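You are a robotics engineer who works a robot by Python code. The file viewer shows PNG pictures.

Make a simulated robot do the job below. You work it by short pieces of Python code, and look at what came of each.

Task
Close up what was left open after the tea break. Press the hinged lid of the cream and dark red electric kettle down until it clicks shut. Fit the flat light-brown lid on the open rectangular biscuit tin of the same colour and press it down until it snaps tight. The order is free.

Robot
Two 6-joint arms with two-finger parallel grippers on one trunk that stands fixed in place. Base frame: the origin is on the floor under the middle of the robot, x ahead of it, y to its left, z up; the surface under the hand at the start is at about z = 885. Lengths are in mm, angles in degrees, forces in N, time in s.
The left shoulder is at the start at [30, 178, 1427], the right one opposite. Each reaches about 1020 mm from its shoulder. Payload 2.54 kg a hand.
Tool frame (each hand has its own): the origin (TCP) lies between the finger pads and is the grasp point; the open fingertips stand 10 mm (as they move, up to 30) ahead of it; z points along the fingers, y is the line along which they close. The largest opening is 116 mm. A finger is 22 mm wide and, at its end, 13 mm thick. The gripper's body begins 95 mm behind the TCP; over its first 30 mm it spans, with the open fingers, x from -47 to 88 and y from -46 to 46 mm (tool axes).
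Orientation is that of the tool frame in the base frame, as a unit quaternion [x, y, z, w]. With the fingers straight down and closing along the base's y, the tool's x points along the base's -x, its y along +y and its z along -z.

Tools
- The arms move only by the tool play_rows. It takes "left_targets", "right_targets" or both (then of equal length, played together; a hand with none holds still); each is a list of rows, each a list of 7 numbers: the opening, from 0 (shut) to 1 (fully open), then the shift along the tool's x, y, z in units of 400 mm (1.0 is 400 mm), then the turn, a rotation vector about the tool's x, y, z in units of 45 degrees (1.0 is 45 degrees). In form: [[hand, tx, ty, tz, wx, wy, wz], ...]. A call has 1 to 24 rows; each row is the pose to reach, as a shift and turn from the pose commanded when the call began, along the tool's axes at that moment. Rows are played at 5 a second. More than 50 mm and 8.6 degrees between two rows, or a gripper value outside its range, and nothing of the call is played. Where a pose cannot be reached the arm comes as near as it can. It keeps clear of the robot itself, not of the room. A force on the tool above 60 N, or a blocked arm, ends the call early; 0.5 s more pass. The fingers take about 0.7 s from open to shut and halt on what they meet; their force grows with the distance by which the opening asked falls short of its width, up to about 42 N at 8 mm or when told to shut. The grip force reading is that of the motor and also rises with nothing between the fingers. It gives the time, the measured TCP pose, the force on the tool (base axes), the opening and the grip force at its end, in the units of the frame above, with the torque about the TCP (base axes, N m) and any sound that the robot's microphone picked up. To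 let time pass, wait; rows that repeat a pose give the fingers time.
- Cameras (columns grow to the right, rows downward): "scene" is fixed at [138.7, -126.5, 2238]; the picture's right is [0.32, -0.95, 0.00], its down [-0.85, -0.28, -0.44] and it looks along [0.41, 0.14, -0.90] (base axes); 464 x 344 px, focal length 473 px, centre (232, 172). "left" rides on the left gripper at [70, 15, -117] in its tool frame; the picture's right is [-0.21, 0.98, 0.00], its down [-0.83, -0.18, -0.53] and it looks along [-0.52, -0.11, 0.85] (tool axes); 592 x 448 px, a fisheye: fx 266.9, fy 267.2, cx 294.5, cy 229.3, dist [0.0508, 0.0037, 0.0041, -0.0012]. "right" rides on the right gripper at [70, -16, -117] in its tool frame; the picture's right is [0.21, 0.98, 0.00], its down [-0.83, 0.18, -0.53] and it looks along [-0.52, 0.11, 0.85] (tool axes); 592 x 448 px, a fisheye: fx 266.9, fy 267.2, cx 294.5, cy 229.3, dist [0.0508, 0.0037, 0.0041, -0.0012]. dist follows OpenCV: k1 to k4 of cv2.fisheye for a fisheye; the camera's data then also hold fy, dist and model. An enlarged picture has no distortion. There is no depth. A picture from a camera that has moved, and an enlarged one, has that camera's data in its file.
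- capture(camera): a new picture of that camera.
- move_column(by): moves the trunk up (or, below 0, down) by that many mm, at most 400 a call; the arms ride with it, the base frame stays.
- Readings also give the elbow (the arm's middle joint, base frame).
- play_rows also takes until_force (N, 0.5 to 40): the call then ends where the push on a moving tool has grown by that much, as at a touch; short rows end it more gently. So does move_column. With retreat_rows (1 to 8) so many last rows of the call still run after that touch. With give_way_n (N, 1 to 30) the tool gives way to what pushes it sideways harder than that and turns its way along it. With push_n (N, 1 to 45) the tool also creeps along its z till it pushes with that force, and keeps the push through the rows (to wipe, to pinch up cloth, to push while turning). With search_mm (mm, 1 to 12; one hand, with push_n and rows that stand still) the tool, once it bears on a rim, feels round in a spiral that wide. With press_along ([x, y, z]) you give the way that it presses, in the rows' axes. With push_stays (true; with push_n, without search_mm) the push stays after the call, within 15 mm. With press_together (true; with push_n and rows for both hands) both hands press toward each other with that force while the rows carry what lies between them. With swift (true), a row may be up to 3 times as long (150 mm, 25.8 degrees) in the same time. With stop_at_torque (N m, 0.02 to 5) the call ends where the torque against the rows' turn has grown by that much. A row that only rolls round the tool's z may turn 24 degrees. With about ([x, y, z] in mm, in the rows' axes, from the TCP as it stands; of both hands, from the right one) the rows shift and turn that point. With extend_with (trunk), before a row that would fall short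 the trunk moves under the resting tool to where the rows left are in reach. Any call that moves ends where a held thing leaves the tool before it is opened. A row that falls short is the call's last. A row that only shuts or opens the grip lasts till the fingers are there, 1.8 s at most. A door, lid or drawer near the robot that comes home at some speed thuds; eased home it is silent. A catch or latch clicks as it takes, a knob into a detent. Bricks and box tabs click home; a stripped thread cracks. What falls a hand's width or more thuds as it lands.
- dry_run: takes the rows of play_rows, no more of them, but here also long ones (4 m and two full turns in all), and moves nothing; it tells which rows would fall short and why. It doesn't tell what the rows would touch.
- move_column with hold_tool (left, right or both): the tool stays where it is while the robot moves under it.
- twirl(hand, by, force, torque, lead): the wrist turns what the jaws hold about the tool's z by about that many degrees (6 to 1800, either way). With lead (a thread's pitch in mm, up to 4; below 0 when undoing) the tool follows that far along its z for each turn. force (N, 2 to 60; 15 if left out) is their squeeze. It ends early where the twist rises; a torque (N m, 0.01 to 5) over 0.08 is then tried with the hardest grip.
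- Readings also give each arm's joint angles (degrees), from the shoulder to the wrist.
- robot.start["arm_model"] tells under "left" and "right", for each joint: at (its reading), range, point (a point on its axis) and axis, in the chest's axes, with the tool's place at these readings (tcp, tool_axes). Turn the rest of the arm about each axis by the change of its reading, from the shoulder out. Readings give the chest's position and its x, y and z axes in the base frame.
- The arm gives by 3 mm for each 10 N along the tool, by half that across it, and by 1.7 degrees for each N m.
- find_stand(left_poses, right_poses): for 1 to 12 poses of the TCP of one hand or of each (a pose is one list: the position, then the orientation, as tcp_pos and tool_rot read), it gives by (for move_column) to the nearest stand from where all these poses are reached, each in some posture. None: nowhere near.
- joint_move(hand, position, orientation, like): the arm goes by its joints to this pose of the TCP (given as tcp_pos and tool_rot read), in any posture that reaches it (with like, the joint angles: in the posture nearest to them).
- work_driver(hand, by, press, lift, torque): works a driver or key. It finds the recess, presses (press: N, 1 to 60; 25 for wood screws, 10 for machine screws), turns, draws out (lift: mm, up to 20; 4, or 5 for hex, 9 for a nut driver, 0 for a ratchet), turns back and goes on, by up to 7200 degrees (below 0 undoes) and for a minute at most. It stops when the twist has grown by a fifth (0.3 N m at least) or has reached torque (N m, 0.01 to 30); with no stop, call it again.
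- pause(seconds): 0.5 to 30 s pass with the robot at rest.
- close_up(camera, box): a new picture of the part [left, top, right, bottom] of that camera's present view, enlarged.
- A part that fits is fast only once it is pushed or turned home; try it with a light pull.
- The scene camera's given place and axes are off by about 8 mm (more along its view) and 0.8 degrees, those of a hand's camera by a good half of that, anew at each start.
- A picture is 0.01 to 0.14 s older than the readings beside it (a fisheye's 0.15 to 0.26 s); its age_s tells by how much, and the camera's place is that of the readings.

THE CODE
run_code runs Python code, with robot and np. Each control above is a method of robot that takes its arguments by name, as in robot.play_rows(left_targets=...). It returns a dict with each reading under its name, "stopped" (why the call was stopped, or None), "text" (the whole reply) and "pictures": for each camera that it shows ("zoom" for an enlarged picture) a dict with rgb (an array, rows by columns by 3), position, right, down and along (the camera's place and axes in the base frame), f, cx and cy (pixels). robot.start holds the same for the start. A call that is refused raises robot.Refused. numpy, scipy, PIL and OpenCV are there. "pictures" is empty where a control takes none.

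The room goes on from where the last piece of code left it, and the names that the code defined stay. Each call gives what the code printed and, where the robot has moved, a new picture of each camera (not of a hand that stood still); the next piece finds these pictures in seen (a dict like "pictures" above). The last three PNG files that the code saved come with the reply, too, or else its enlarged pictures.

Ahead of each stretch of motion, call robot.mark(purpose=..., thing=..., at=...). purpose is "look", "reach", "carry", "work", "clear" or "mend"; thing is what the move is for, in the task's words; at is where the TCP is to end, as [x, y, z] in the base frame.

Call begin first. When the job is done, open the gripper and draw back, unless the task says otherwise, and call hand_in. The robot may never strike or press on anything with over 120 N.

Request:
begin()

```text
The code runs in /workdir/runs/start0.
time: 0.0
left_tcp_pos: [557.6, 242.8, 1358.0]
left_tool_rot: [0.0, 1.0, 0.001, -0.001]
left_wrist_force: [0.2, 1.2, -0.7]
left_torque: [-0.01, 0.01, -0.01]
left_width: 116.0
left_gripper_force: 0.2
left_joint angles: [7.0, 22.6, 0.0, 116.8, 0.0, 89.9, -7.0]
left_elbow: [168.8, 195.6, 1752.5]
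right_tcp_pos: [543.7, -244.4, 1373.2]
right_tool_rot: [0.0, 1.0, 0.0, -0.001]
right_wrist_force: [0.4, 0.0, -0.1]
right_torque: [0.0, -0.04, 0.0]
right_width: 115.8
right_gripper_force: 0.0
right_joint angles: [7.4, 19.5, 0.0, 115.2, 0.0, 89.9, -7.4]
right_elbow: [148.0, -192.7, 1759.8]
trunk travel left (down, up): [-475.0, 65.0]
chest position: [3.9, -0.1, 1425.5]
chest axes: [[1.0, 0.0, -0.003], [0.0, 1.0, 0.0], [0.003, 0.0, 1.0]]
at 0 s; pictures: scene, right, left
```

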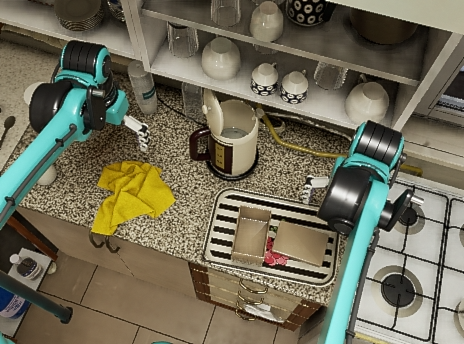

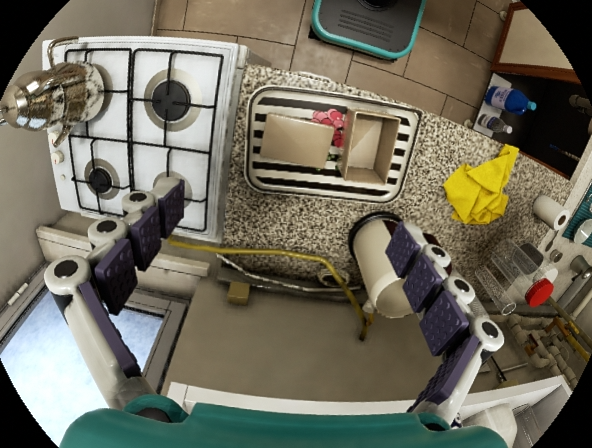

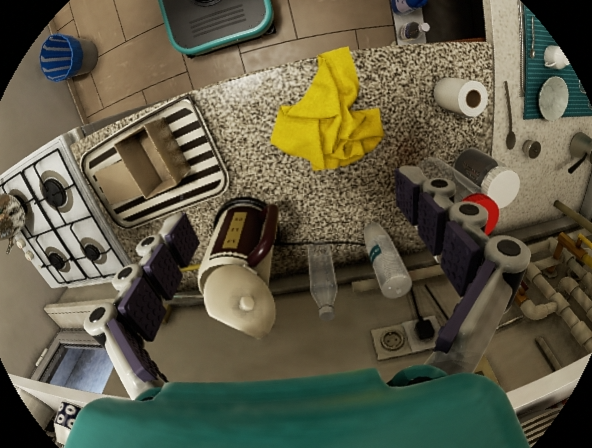

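```python
from PIL import Image
import json
print(robot.start.keys())
for k,v in robot.start['pictures'].items():
    print(k,{a:(b if a!='rgb' else b.shape) for a,b in v.items()})
print(robot.start['arm_model'])
Z={}
Z['sk']=robot.close_up(camera='scene',box=[175,80,285,190])['pictures']['zoom']
Z['st']=robot.close_up(camera='scene',box=[215,185,345,295])['pictures']['zoom']
Z['rt']=robot.close_up(camera='right',box=[240,75,430,215])['pictures']['zoom']
for k in Z:
    print(k,{a:(b if a!='rgb' else b.shape) for a,b in Z[k].items()})
    Image.fromarray(Z[k]['rgb']).save(k+'.png')
```

```text
dict_keys(['stopped', 'text', 'time', 'left_tcp_pos', 'left_tool_rot', 'left_wrist_force', 'left_torque', 'left_width', 'left_gripper_force', 'left_joint angles', 'left_elbow', 'right_tcp_pos', 'right_tool_rot', 'right_wrist_force', 'right_torque', 'right_width', 'right_gripper_force', 'right_joint angles', 'right_elbow', 'trunk travel left (down, up)', 'chest position', 'chest axes', 'pictures', 'arm_model'])
scene {'position': array([ 138.7, -126.5, 2238. ]), 'right': array([ 0.3158, -0.9488,  0.    ]), 'down': array([-0.8534, -0.284 , -0.437 ]), 'along': array([ 0.4147,  0.138 , -0.8994]), 'f': 472.6, 'cx': 232.0, 'cy': 172.0, 'age_s': 0.093, 'rgb': (344, 464, 3)}
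right {'position': array([ 472.4, -259.9, 1491.5]), 'right': array([-0.2115,  0.9774,  0.0018]), 'down': array([0.8274, 0.178 , 0.5327]), 'along': array([ 0.5203,  0.1142, -0.8463]), 'f': 266.9, 'cx': 294.5, 'cy': 229.3, 'fy': 267.2, 'dist': array([ 0.0508,  0.0037,  0.0041, -0.0012]), 'model': 'fisheye', 'age_s': 0.202, 'rgb': (448, 592, 3)}
left {'position': array([ 487.4,  257.7, 1478.1]), 'right': array([2.159e-01, 9.764e-01, 3.000e-04]), 'down': array([ 0.8262, -0.1829,  0.5329]), 'along': array([ 0.5204, -0.1148, -0.8461]), 'f': 266.9, 'cx': 294.5, 'cy': 229.3, 'fy': 267.2, 'dist': array([ 0.0508,  0.0037,  0.0041, -0.0012]), 'model': 'fisheye', 'age_s': 0.183, 'rgb': (448, 592, 3)}
{'left': {'at': [6.96, 22.6, 0.0, 116.78, 0.01, 89.88, -6.96], 'range': [[-129.0, 129.0], [-52.0, 84.0], [0.0, 0.0], [28.0, 167.0], [-164.0, 164.0], [-115.0, 115.0], [-172.0, 172.0]], 'point': [[26.3, 178.1, -162.4], [25.8, 178.1, 1.4], [65.9, 183.1, 99.5], [159.7, 194.6, 328.2], [449.4, 229.9, 182.0], [548.6, 242.0, 182.3], [549.0, 242.0, 117.3]], 'axis': [[-0.003, 0.0, 1.0], [0.0, 0.0, 0.0], [0.0, 0.0, 0.0], [0.0, 0.0, 0.0], [-0.9926, -0.1212, -0.0029], [-0.1212, 0.9926, -0.0005], [-0.005, -0.0001, 1.0]], 'slides': [False, False, False, False, False, False, False], 'tcp': [549.9, 242.1, -62.7], 'tool_axes': [[-1.0, 0.0, -0.005], [0.0, 1.0, 0.0001], [0.005, 0.0001, -1.0]]}, 'right': {'at': [7.43, 19.45, 0.0, 115.15, 0.01, 89.88, -7.43], 'range': [[-129.0, 129.0], [-52.0, 84.0], [0.0, 0.0], [28.0, 167.0], [-164.0, 164.0], [-115.0, 115.0], [-172.0, 172.0]], 'point': [[26.3, -178.1, -162.4], [25.8, -178.1, 1.4], [60.5, -182.7, 101.5], [141.5, -193.4, 335.2], [434.9, -231.6, 197.3], [534.1, -244.5, 197.6], [534.4, -244.6, 132.6]], 'axis': [[0.003, 0.0, -1.0], [0.0, 0.0, 0.0], [0.0, 0.0, 0.0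], [0.0, 0.0, 0.0], [0.9916, -0.1294, 0.0029], [0.1294, 0.9916, 0.0006], [0.005, -0.0001, -1.0]], 'slides': [False, False, False, False, False, False, False], 'tcp': [535.3, -244.6, -47.4], 'tool_axes': [[-1.0, 0.0, -0.005], [0.0, 1.0, -0.0001], [0.005, -0.0001, -1.0]]}}
sk {'position': array([ 138.7, -126.5, 2238. ]), 'right': array([ 0.3158, -0.9488,  0.    ]), 'down': array([-0.8534, -0.284 , -0.437 ]), 'along': array([ 0.4147,  0.138 , -0.8994]), 'f': 1477.8, 'cx': 238.3, 'cy': 287.7, 'age_s': 0.093, 'rgb': (344, 464, 3)}
st {'position': array([ 138.7, -126.5, 2238. ]), 'right': array([ 0.3158, -0.9488,  0.    ]), 'down': array([-0.8534, -0.284 , -0.437 ]), 'along': array([ 0.4147,  0.138 , -0.8994]), 'f': 1477.8, 'cx': 81.9, 'cy': -40.7, 'age_s': 0.093, 'rgb': (344, 464, 3)}
rt {'position': array([ 472.4, -259.9, 1491.5]), 'right': array([-0.2115,  0.9774,  0.0018]), 'down': array([0.8274, 0.178 , 0.5327]), 'along': array([ 0.5203,  0.1142, -0.8463]), 'f': 705.2, 'cx': 161.0, 'cy': 559.8, 'age_s': 0.202, 'rgb': (592, 592, 3)}
at 0 s; pictures: sk.png, st.png, rt.png
```

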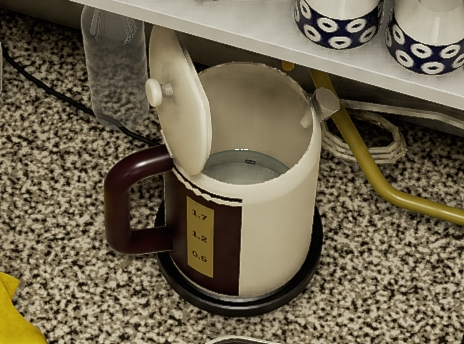

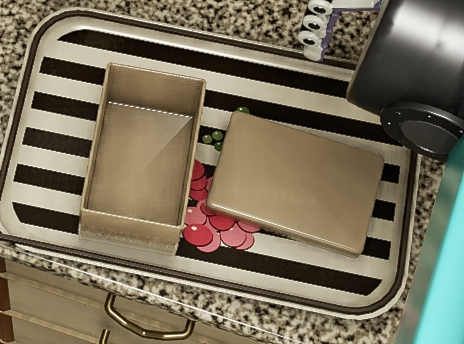

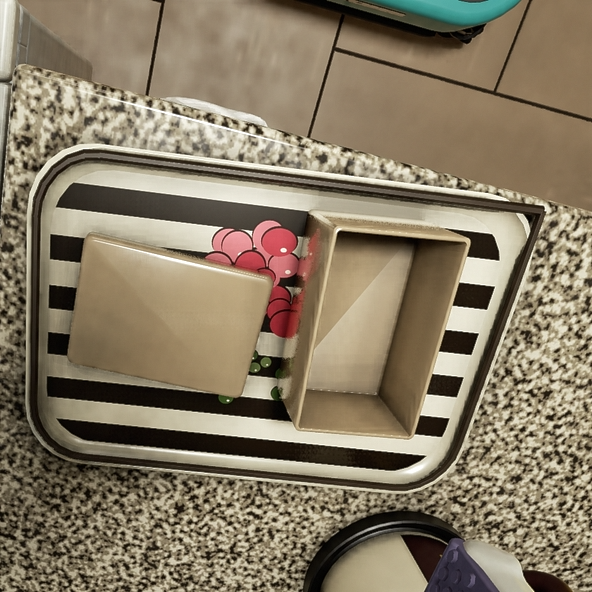

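```python
Z['lk']=robot.close_up(camera='left',box=[170,180,320,350])['pictures']['zoom']
Z['lt']=robot.close_up(camera='left',box=[75,95,235,235])['pictures']['zoom']
Z['rk']=robot.close_up(camera='right',box=[330,190,480,340])['pictures']['zoom']
for k in ['lk','lt','rk']:
    print(k,{a:(b if a!='rgb' else b.shape) for a,b in Z[k].items()})
    Image.fromarray(Z[k]['rgb']).save(k+'.png')
```

```text
lk {'position': array([ 487.4,  257.7, 1478.1]), 'right': array([2.159e-01, 9.764e-01, 3.000e-04]), 'down': array([ 0.8262, -0.1829,  0.5329]), 'along': array([ 0.5204, -0.1148, -0.8461]), 'f': 831.3, 'cx': 473.9, 'cy': 165.1, 'age_s': 0.183, 'rgb': (592, 592, 3)}
lt {'position': array([ 487.4,  257.7, 1478.1]), 'right': array([2.159e-01, 9.764e-01, 3.000e-04]), 'down': array([ 0.8262, -0.1829,  0.5329]), 'along': array([ 0.5204, -0.1148, -0.8461]), 'f': 661.5, 'cx': 741.3, 'cy': 513.6, 'age_s': 0.183, 'rgb': (592, 592, 3)}
rk {'position': array([ 472.4, -259.9, 1491.5]), 'right': array([-0.2115,  0.9774,  0.0018]), 'down': array([0.8274, 0.178 , 0.5327]), 'along': array([ 0.5203,  0.1142, -0.8463]), 'f': 821.8, 'cx': -110.6, 'cy': 157.1, 'age_s': 0.202, 'rgb': (592, 592, 3)}
at 0 s; pictures: lk.png, lt.png, rk.png
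```

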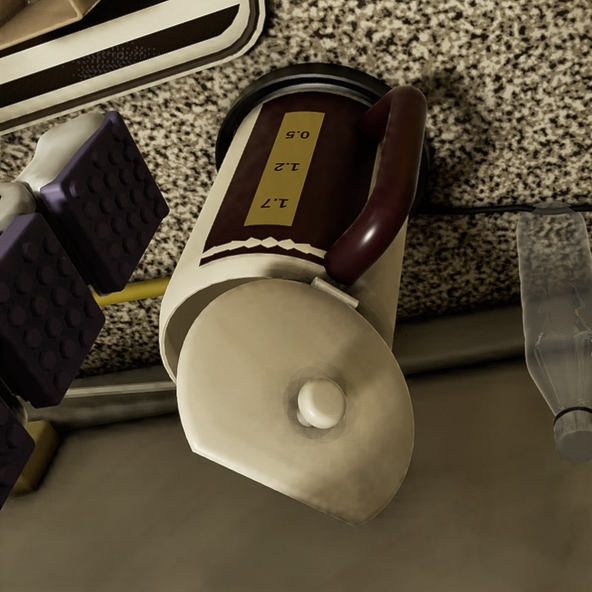

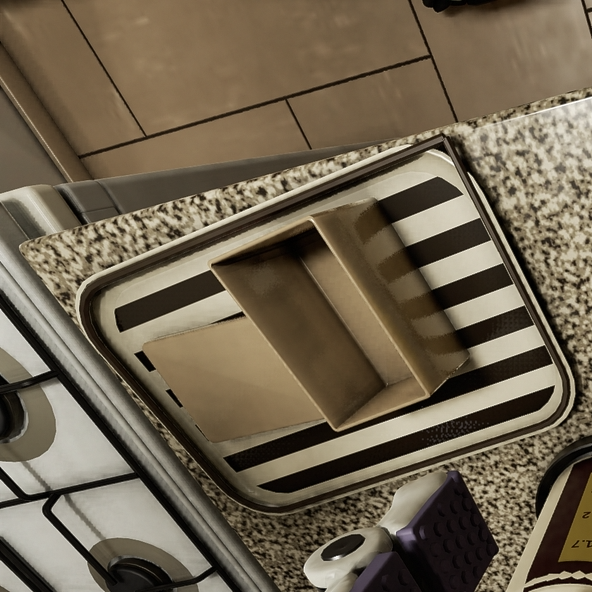

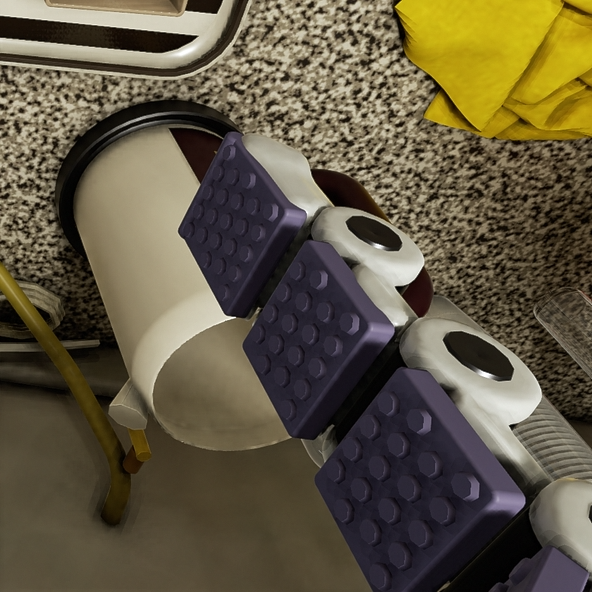

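```python
S0=robot.start['pictures']
Image.fromarray(S0['scene']['rgb']).resize((1392,1032),Image.LANCZOS).save('s0.png')
Image.fromarray(S0['left']['rgb']).resize((1184,896),Image.LANCZOS).save('l0.png')
Image.fromarray(S0['right']['rgb']).resize((1184,896),Image.LANCZOS).save('r0.png')
```

```text
at 0 s; pictures: s0.png, l0.png, r0.png
```

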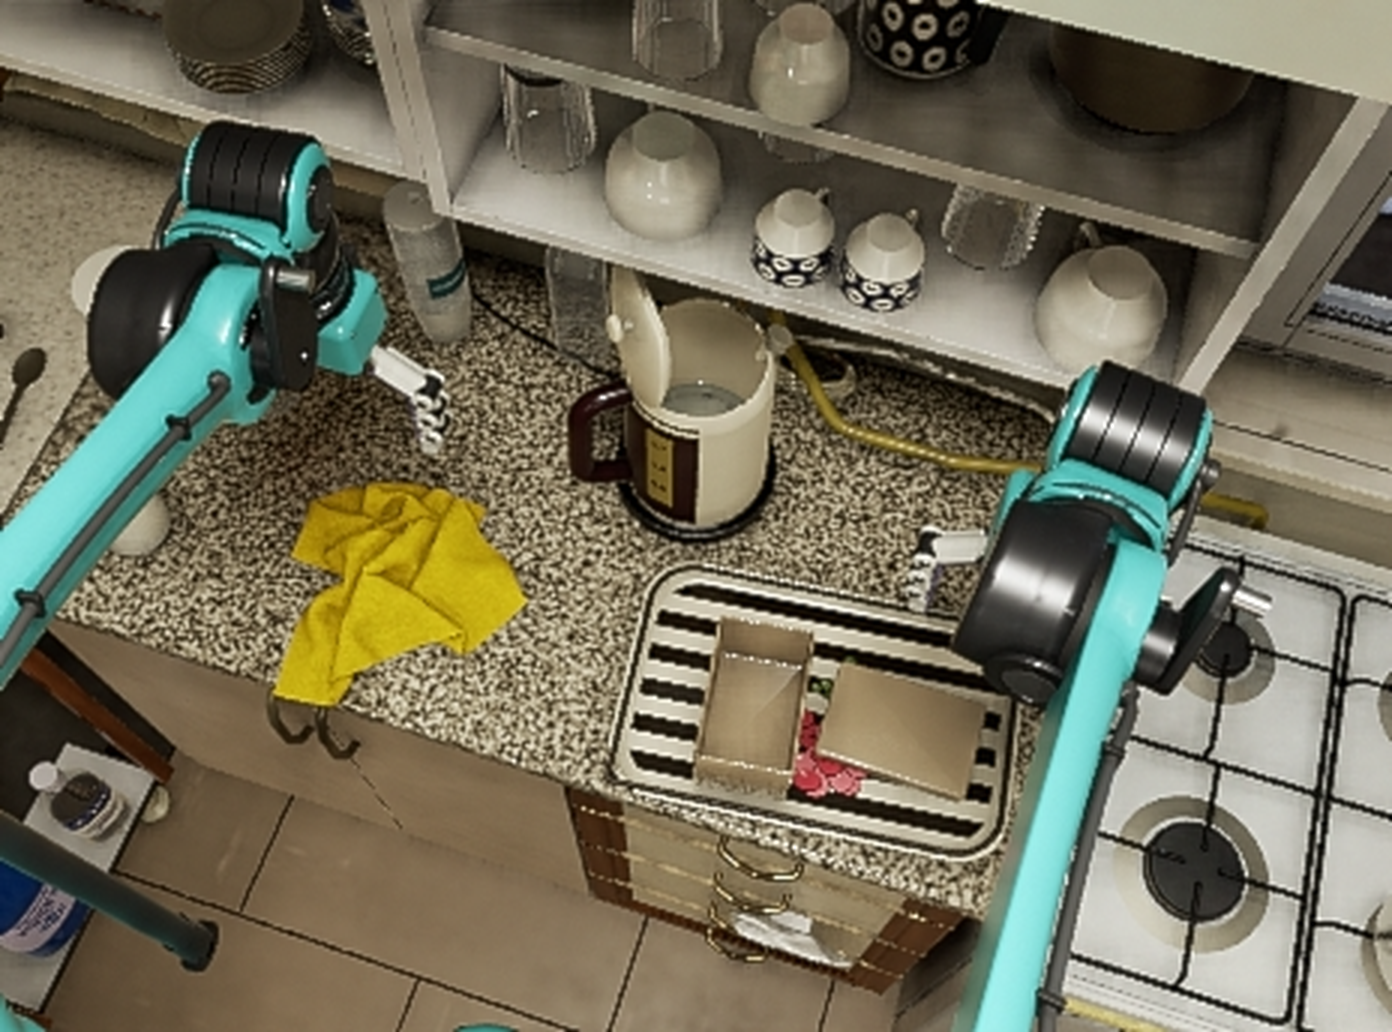

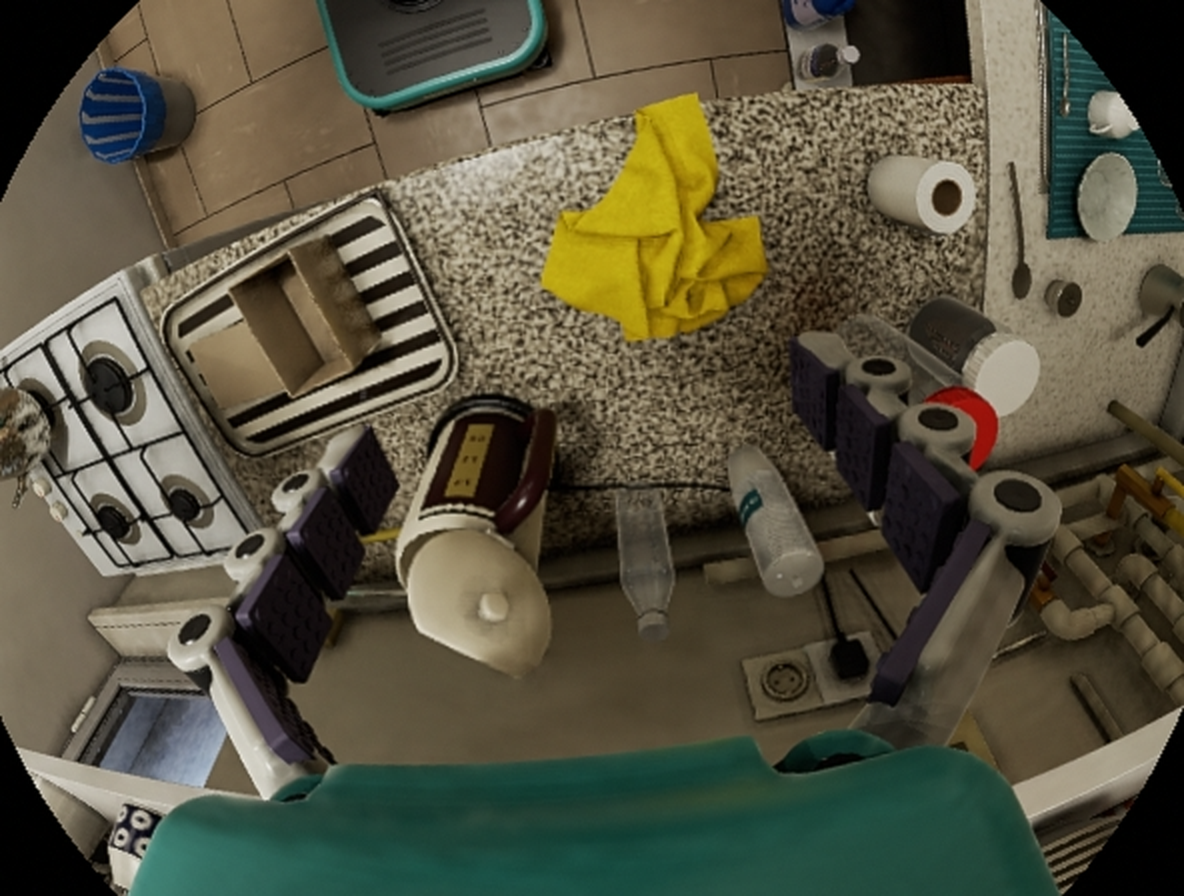

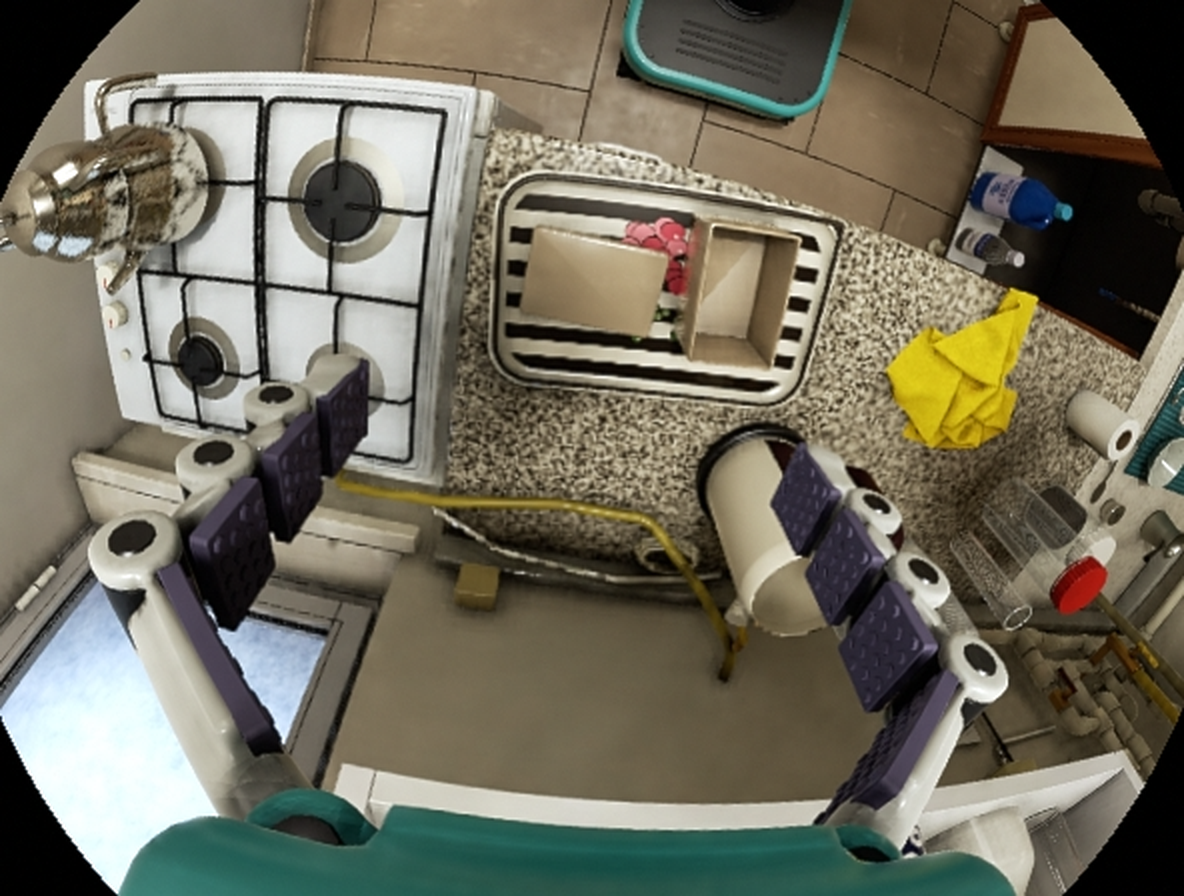

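```python
import cv2
from scipy.spatial.transform import Rotation as Rot
from scipy.optimize import least_squares
def ray(c,u,v):
    if c.get('model')=='fisheye':
        K=np.array([[c['f'],0,c['cx']],[0,c['fy'],c['cy']],[0,0,1.]])
        xd=(u-c['cx'])/c['f']; yd=(v-c['cy'])/c['fy']
        td=np.hypot(xd,yd); k=c['dist']; t=td
        for i in range(30):
            t=td/(1+k[0]*t**2+k[1]*t**4+k[2]*t**6+k[3]*t**8)
        s=np.sin(t)/max(td,1e-9)
        d=np.array([xd*s,yd*s,np.cos(t)])
    else:
        d=np.array([(u-c['cx'])/c['f'],(v-c['cy'])/c.get('fy',c['f']),1.])
    d=d[0]*np.array(c['right'])+d[1]*np.array(c['down'])+d[2]*np.array(c['along'])
    return np.array(c['position'],float),d/np.linalg.norm(d)
def proj(c,P):
    P=np.atleast_2d(P)-np.array(c['position'])
    x=P@np.array(c['right']);y=P@np.array(c['down']);z=P@np.array(c['along'])
    if c.get('model')=='fisheye':
        r=np.hypot(x,y);t=np.arctan2(r,z);k=c['dist']
        td=t*(1+k[0]*t**2+k[1]*t**4+k[2]*t**6+k[3]*t**8)
        return np.stack([c['cx']+c['f']*td*x/r,c['cy']+c['fy']*td*y/r],-1)
    return np.stack([c['cx']+c['f']*x/z,c['cy']+c.get('fy',c['f'])*y/z],-1)
def onz(c,u,v,z):
    o,d=ray(c,u,v);return o+d*(z-o[2])/d[2]
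def tri(*obs):
    A=np.zeros((3,3));b=np.zeros(3);R=[]
    for c,u,v in obs:
        o,d=ray(c,u,v);M=np.eye(3)-np.outer(d,d);A+=M;b+=M@o;R.append((o,M))
    P=np.linalg.solve(A,b)
    return P,[round(float(np.linalg.norm(M@(P-o))),1) for o,M in R]
np.set_printoptions(precision=1,suppress=True)
st,rt,lt,sk,lk,rk=[Z[k] for k in ['st','rt','lt','sk','lk','rk']]
print('tin rim')
print('near-right',tri((st,181,227),(rt,309,212),(lt,210,264)))
print('near-left',tri((st,81,210),(rt,470,237),(lt,312,216)))
print('far-left',tri((st,108,64),(rt,413,437),(lt,430,396)))
print('far-right',tri((st,207,80),(rt,297,429),(lt,336,431)))
print('lid')
print('near-right',tri((st,362,253),(rt,86,233),(lt,143,345)))
print('near-left',tri((st,207,206),(rt,274,277)))
print('far-left',tri((st,235,110),(rt,243,398)))
print('far-right',tri((st,385,154),(rt,66,361),(lt,212,443)))
print('kettle knob',tri((sk,153,93),(lk,322,403)))
print('spout',tri((sk,325,103),(rk,127,415)))
print('lid top corner', tri((sk,173,30),(lk,192,450)))
for z in [1300,1350,1400,1450,1500]:
    print(z,onz(S0['scene'],150,71,z),onz(S0['scene'],350,128,z), onz(S0['right'],170,384,z),onz(S0['right'],400,401,z))
```

```text
tin rim
near-right (array([ 502.9, -127.5,  979.2]), [30.6, 24.9, 8.0])
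near-left (array([490.4, -31.6, 988.4]), [21.9, 14.9, 9.4])
far-left (array([627.6, -12.8, 990.3]), [22.8, 16.2, 9.0])
far-right (array([ 639. , -101.3,  992.9]), [21.4, 17.0, 6.4])
lid
near-right (array([ 551.5, -278.6,  921.1]), [21.3, 19.4, 2.4])
near-left (array([ 585.3, -116.7,  763. ]), [8.8, 8.8])
far-left (array([ 718.7, -109.6,  715.5]), [1.2, 1.2])
far-right (array([ 646.9, -277.5,  925. ]), [22.1, 21.3, 1.4])
kettle knob (array([ 733.9,  142.4, 1245.4]), [4.5, 4.5])
spout (array([ 902.6,   28.1, 1067.7]), [16.6, 16.6])
lid top corner (array([ 725.9,  118.7, 1302.7]), [32.6, 32.6])
1300 [ 769.8  296.3 1300. ] [ 764.6 -205.6 1300. ] [ 952.5 -381.2 1300. ] [ 935.1   52.3 1300. ]
1350 [ 736.2  273.8 1350. ] [ 731.2 -201.4 1350. ] [ 827.1 -349.5 1350. ] [ 814.3  -29.2 1350. ]
1400 [ 702.5  251.2 1400. ] [ 697.9 -197.2 1400. ] [ 701.8 -317.9 1400. ] [ 693.5 -110.7 1400. ]
1450 [ 668.9  228.7 1450. ] [ 664.5 -193.  1450. ] [ 576.4 -286.2 1450. ] [ 572.7 -192.2 1450. ]
1500 [ 635.2  206.2 1500. ] [ 631.2 -188.8 1500. ] [ 451.1 -254.5 1500. ] [ 451.9 -273.8 1500. ]
at 0 s; pictures: none, as the robot has not moved
```

```python
print('near-right',tri((rt,309,212),(lt,210,264)))
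print('near-left',tri((rt,470,237),(lt,312,216)))
print('far-left',tri((rt,413,437),(lt,430,396)))
print('far-right',tri((rt,297,429),(lt,336,431)))
print('lid nr',tri((rt,86,233),(lt,143,345)))
print('lid fr',tri((rt,66,361),(lt,212,443)))
for p in [(181,227),(81,210),(108,64),(207,80)]: print(onz(st,*p,975))
for p in [(86,233),(274,277),(243,398),(66,361)]: print(onz(rt,*p,900))
for p in [(362,253),(207,206),(235,110),(385,154)]: print(onz(st,*p,900))
def zoom(cam,box,name,scale=2):
    z=robot.close_up(camera=cam,box=box)['pictures']['zoom'];Z[name]=z
    im=Image.fromarray(z['rgb']);im.resize((im.width*scale,im.height*scale),Image.BICUBIC).save(name+'.png');return z
zoom('right',[330,95,415,195],'rtin')
zoom('right',[255,100,345,180],'rlid')
zoom('left',[105,105,200,205],'ltin')
```

```text
near-right (array([ 504.7, -149.7,  964. ]), [0.0, 0.0])
near-left (array([493.2, -45.3, 984.4]), [1.9, 1.9])
far-left (array([632.3, -26.7, 984.9]), [2.3, 2.3])
far-right (array([ 644.1, -115.6,  985.4]), [2.8, 2.8])
lid nr (array([ 556.2, -298.6,  904. ]), [1.8, 1.8])
lid fr (array([ 655.1, -299.6,  904.8]), [2.9, 2.9])
[501.7 -96.9 975. ]
[488.6  -9.2 975. ]
[627.2  10.8 975. ]
[640.8 -79.9 975. ]
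[ 558.6 -299.   900. ]
[ 558.7 -148.6  900. ]
[ 659.2 -145.7  900. ]
[ 659.7 -300.   900. ]
[ 552.4 -259.8  900. ]
[ 550.1 -112.4  900. ]
[ 649.5 -111.3  900. ]
[ 651.9 -258.   900. ]
at 0 s; pictures: rtin.png, rlid.png, ltin.png
```

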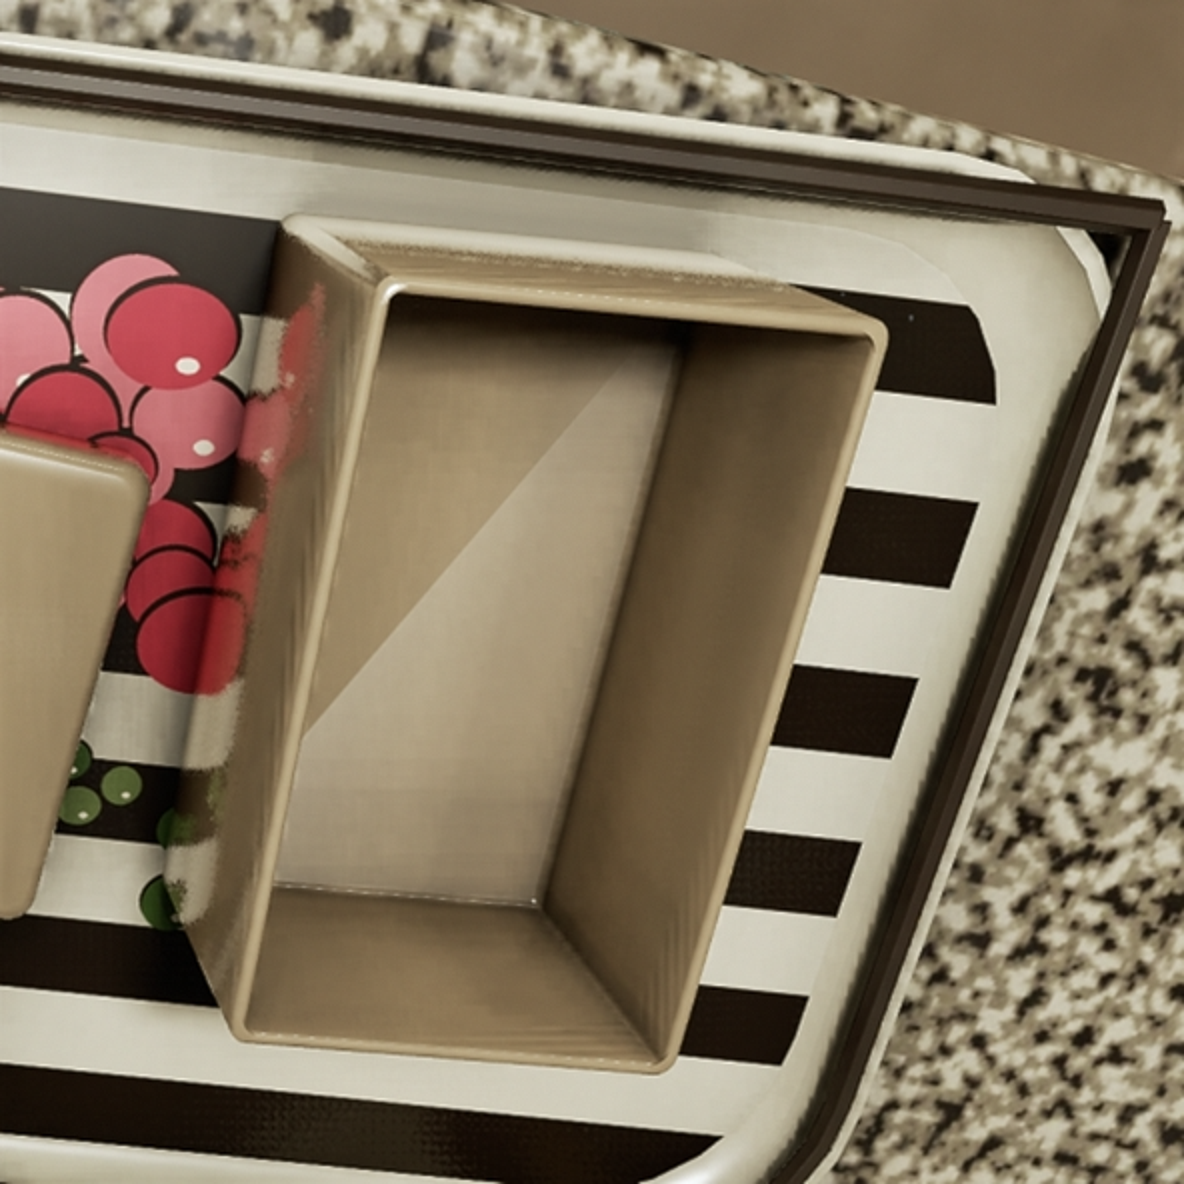

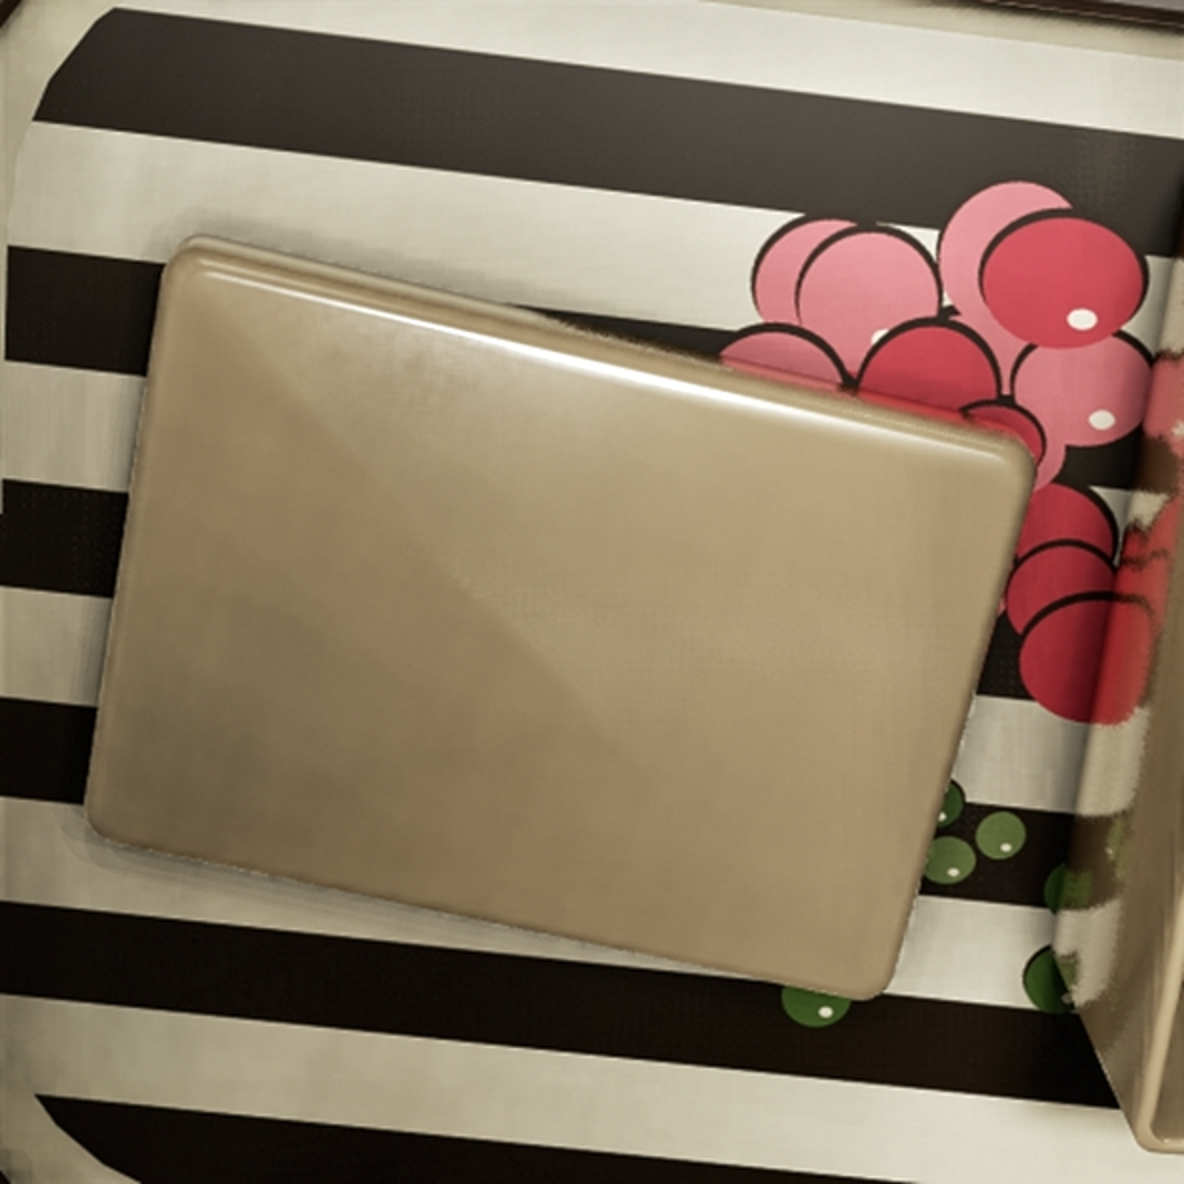

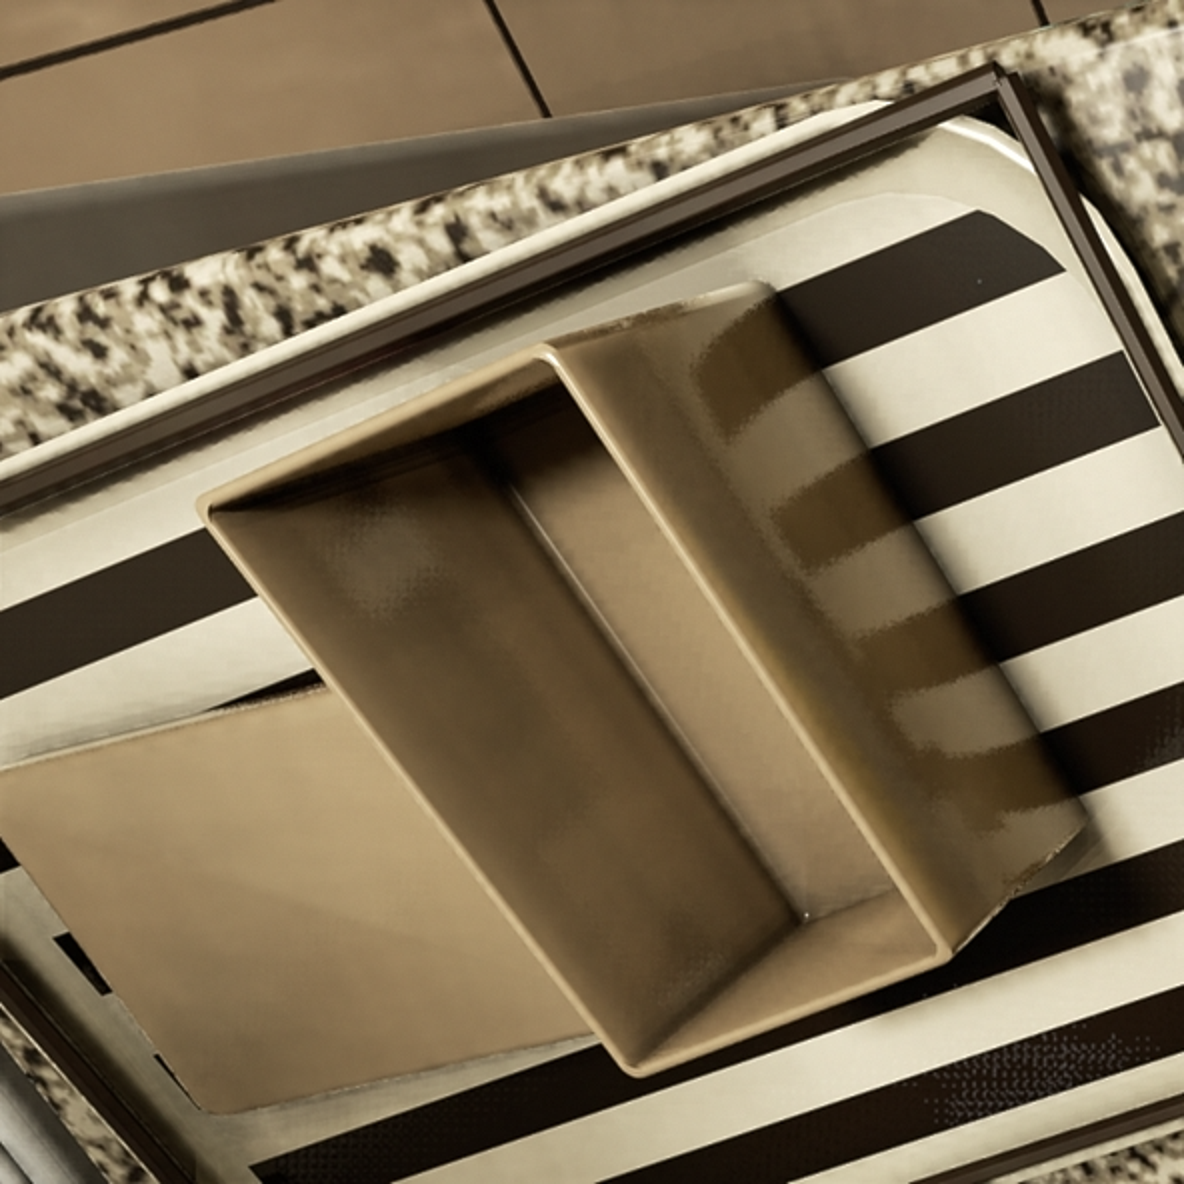

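```python
zoom('scene',[215,195,295,275],'stin',3)
zoom('scene',[262,205,342,275],'slid',3)
zoom('scene',[180,85,280,165],'sket',3)
```

```text
at 0 s; pictures: stin.png, slid.png, sket.png
```

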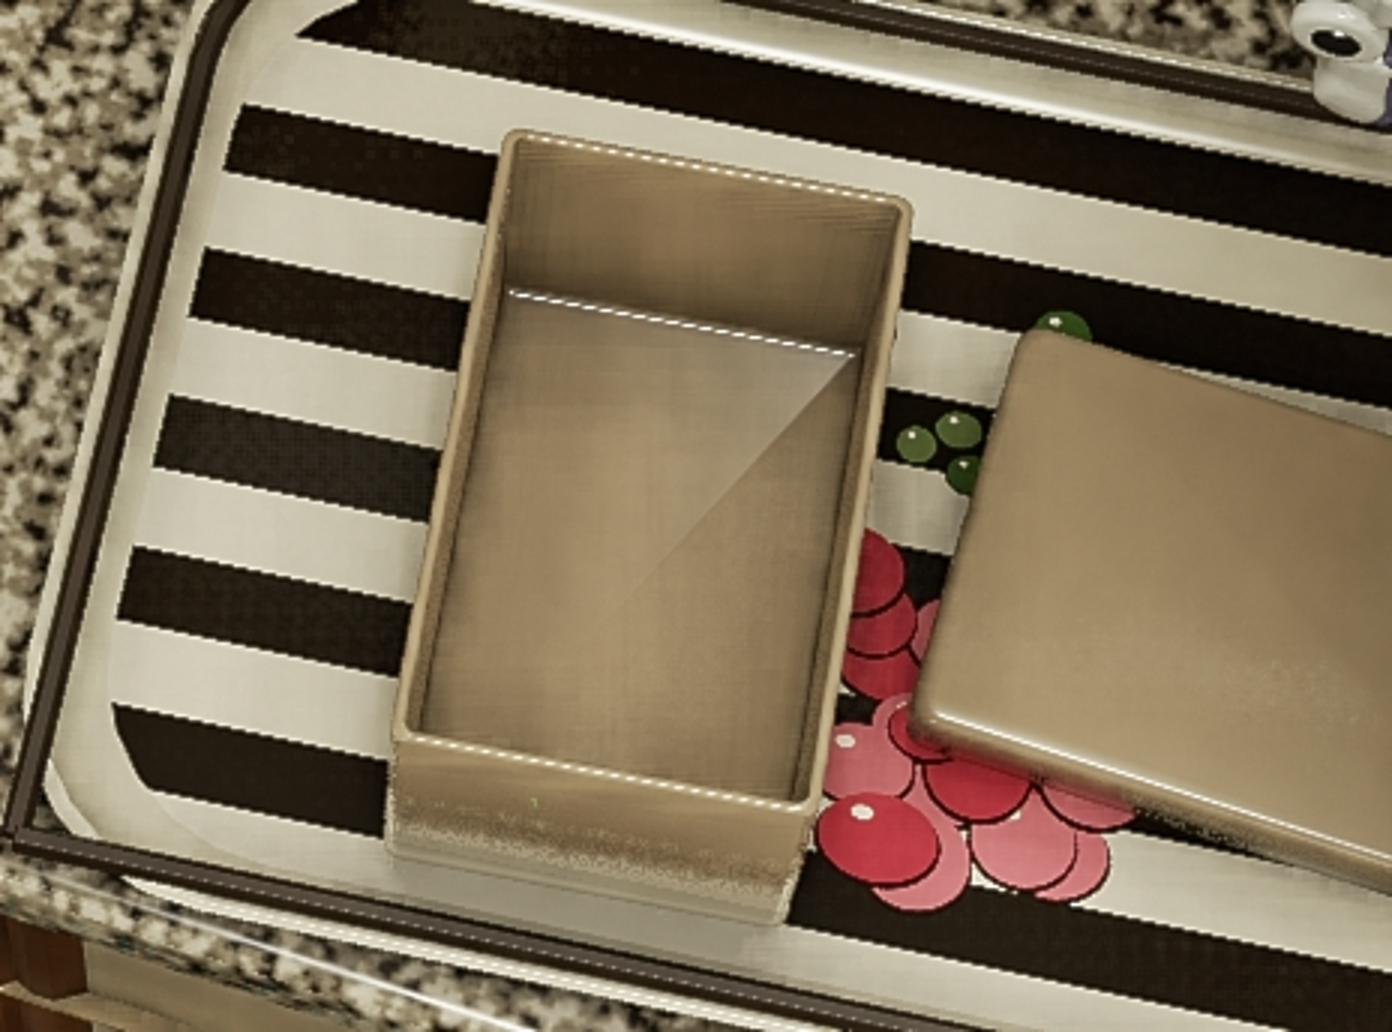

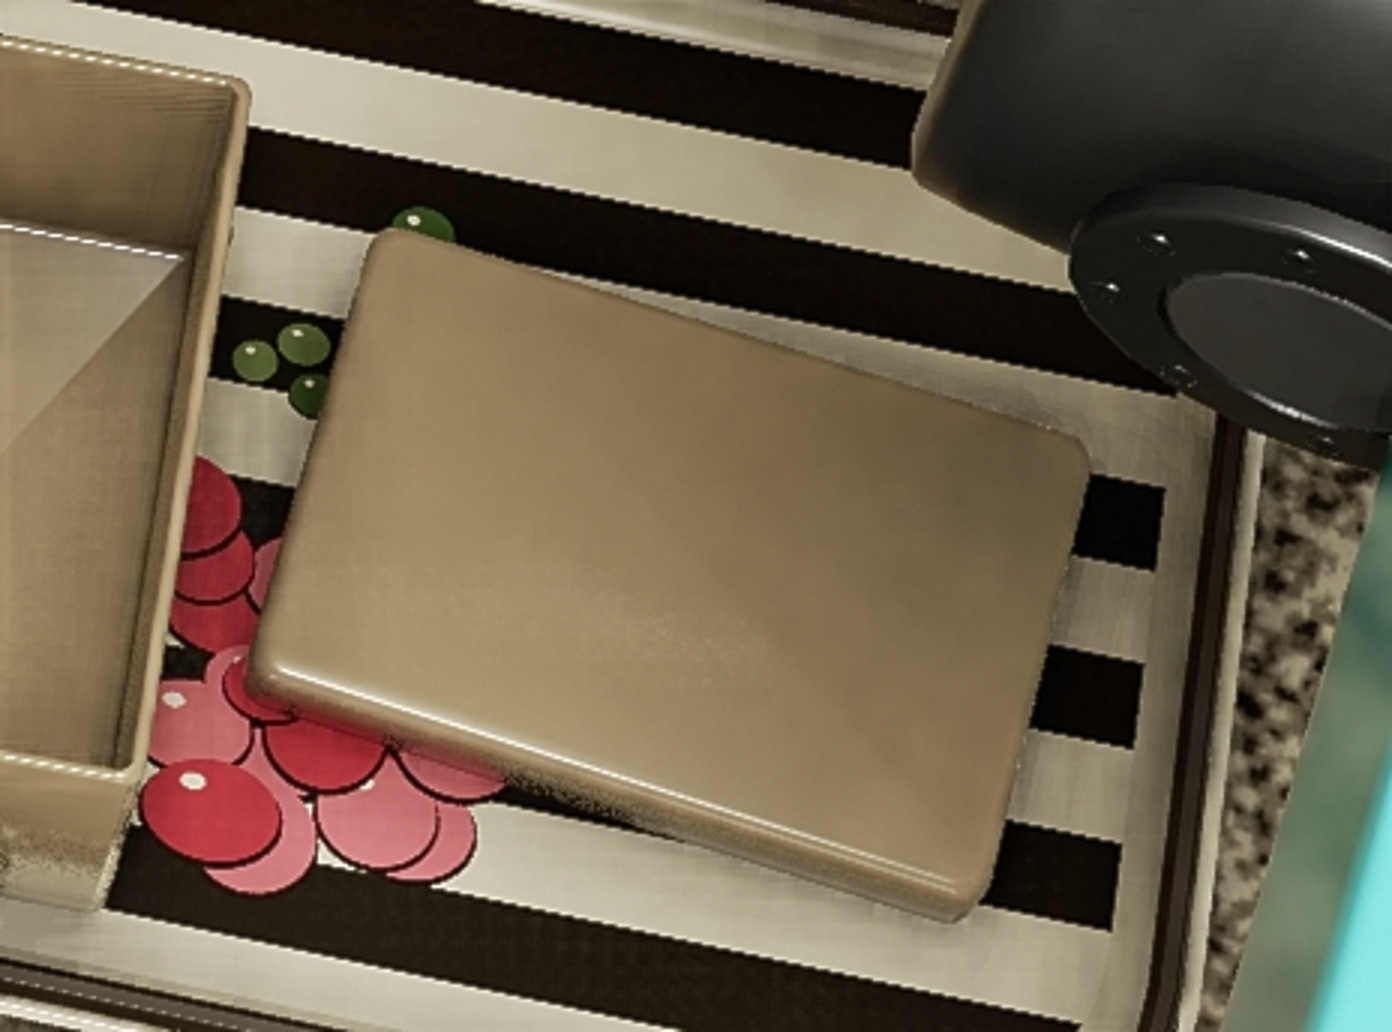

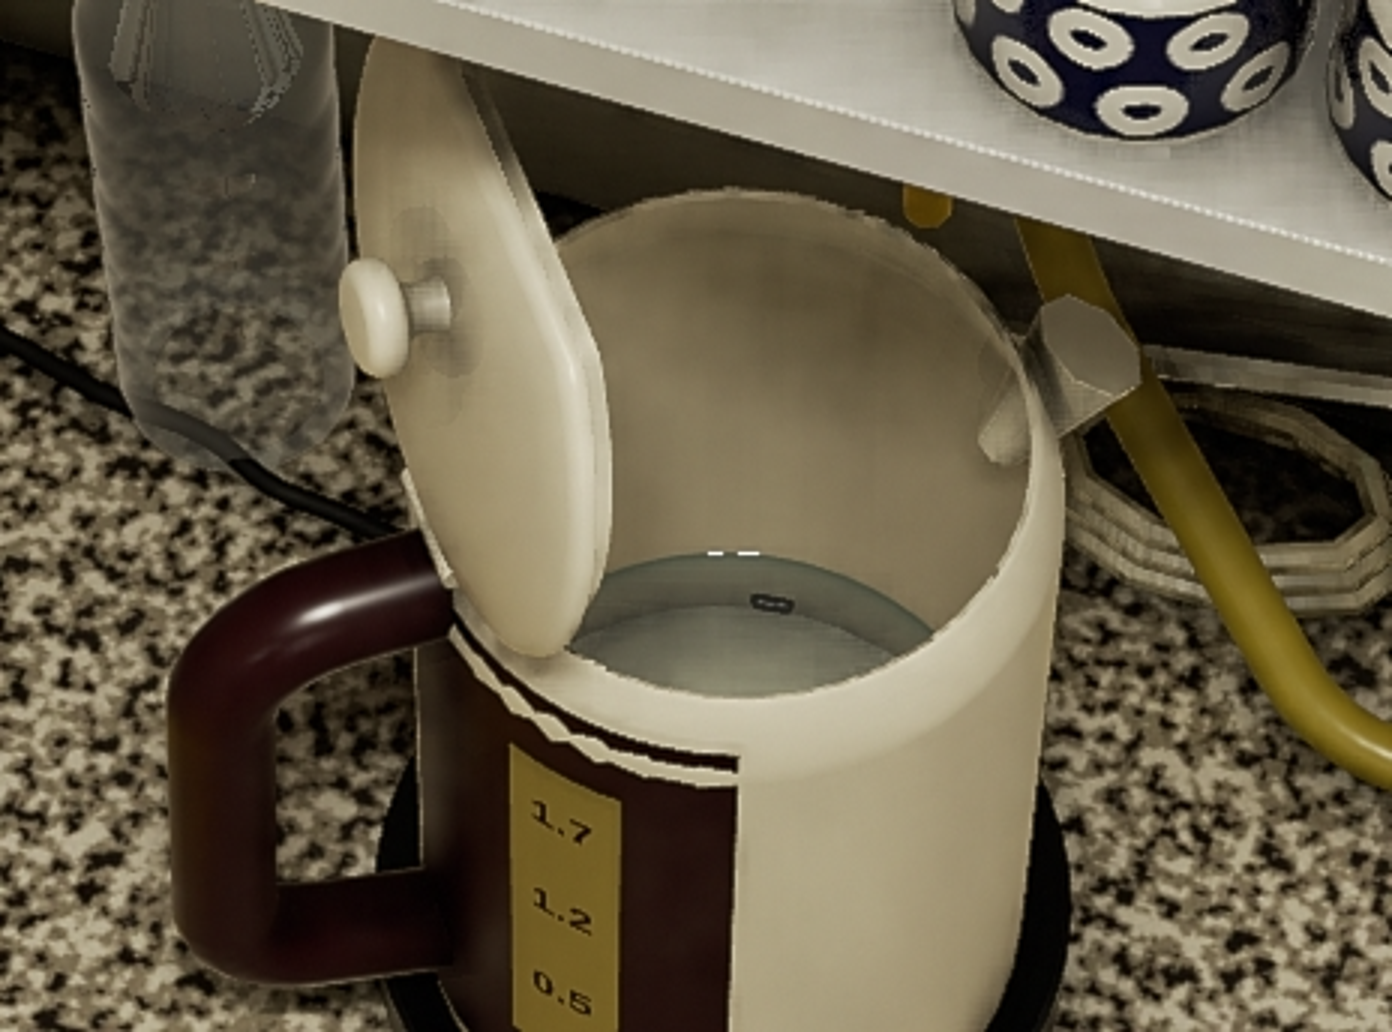

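```python
zoom('left',[190,240,290,345],'lket',2)
zoom('right',[345,255,425,335],'rket',2)
zoom('left',[75,135,175,235],'llid',2)
```

```text
at 0 s; pictures: lket.png, rket.png, llid.png
```

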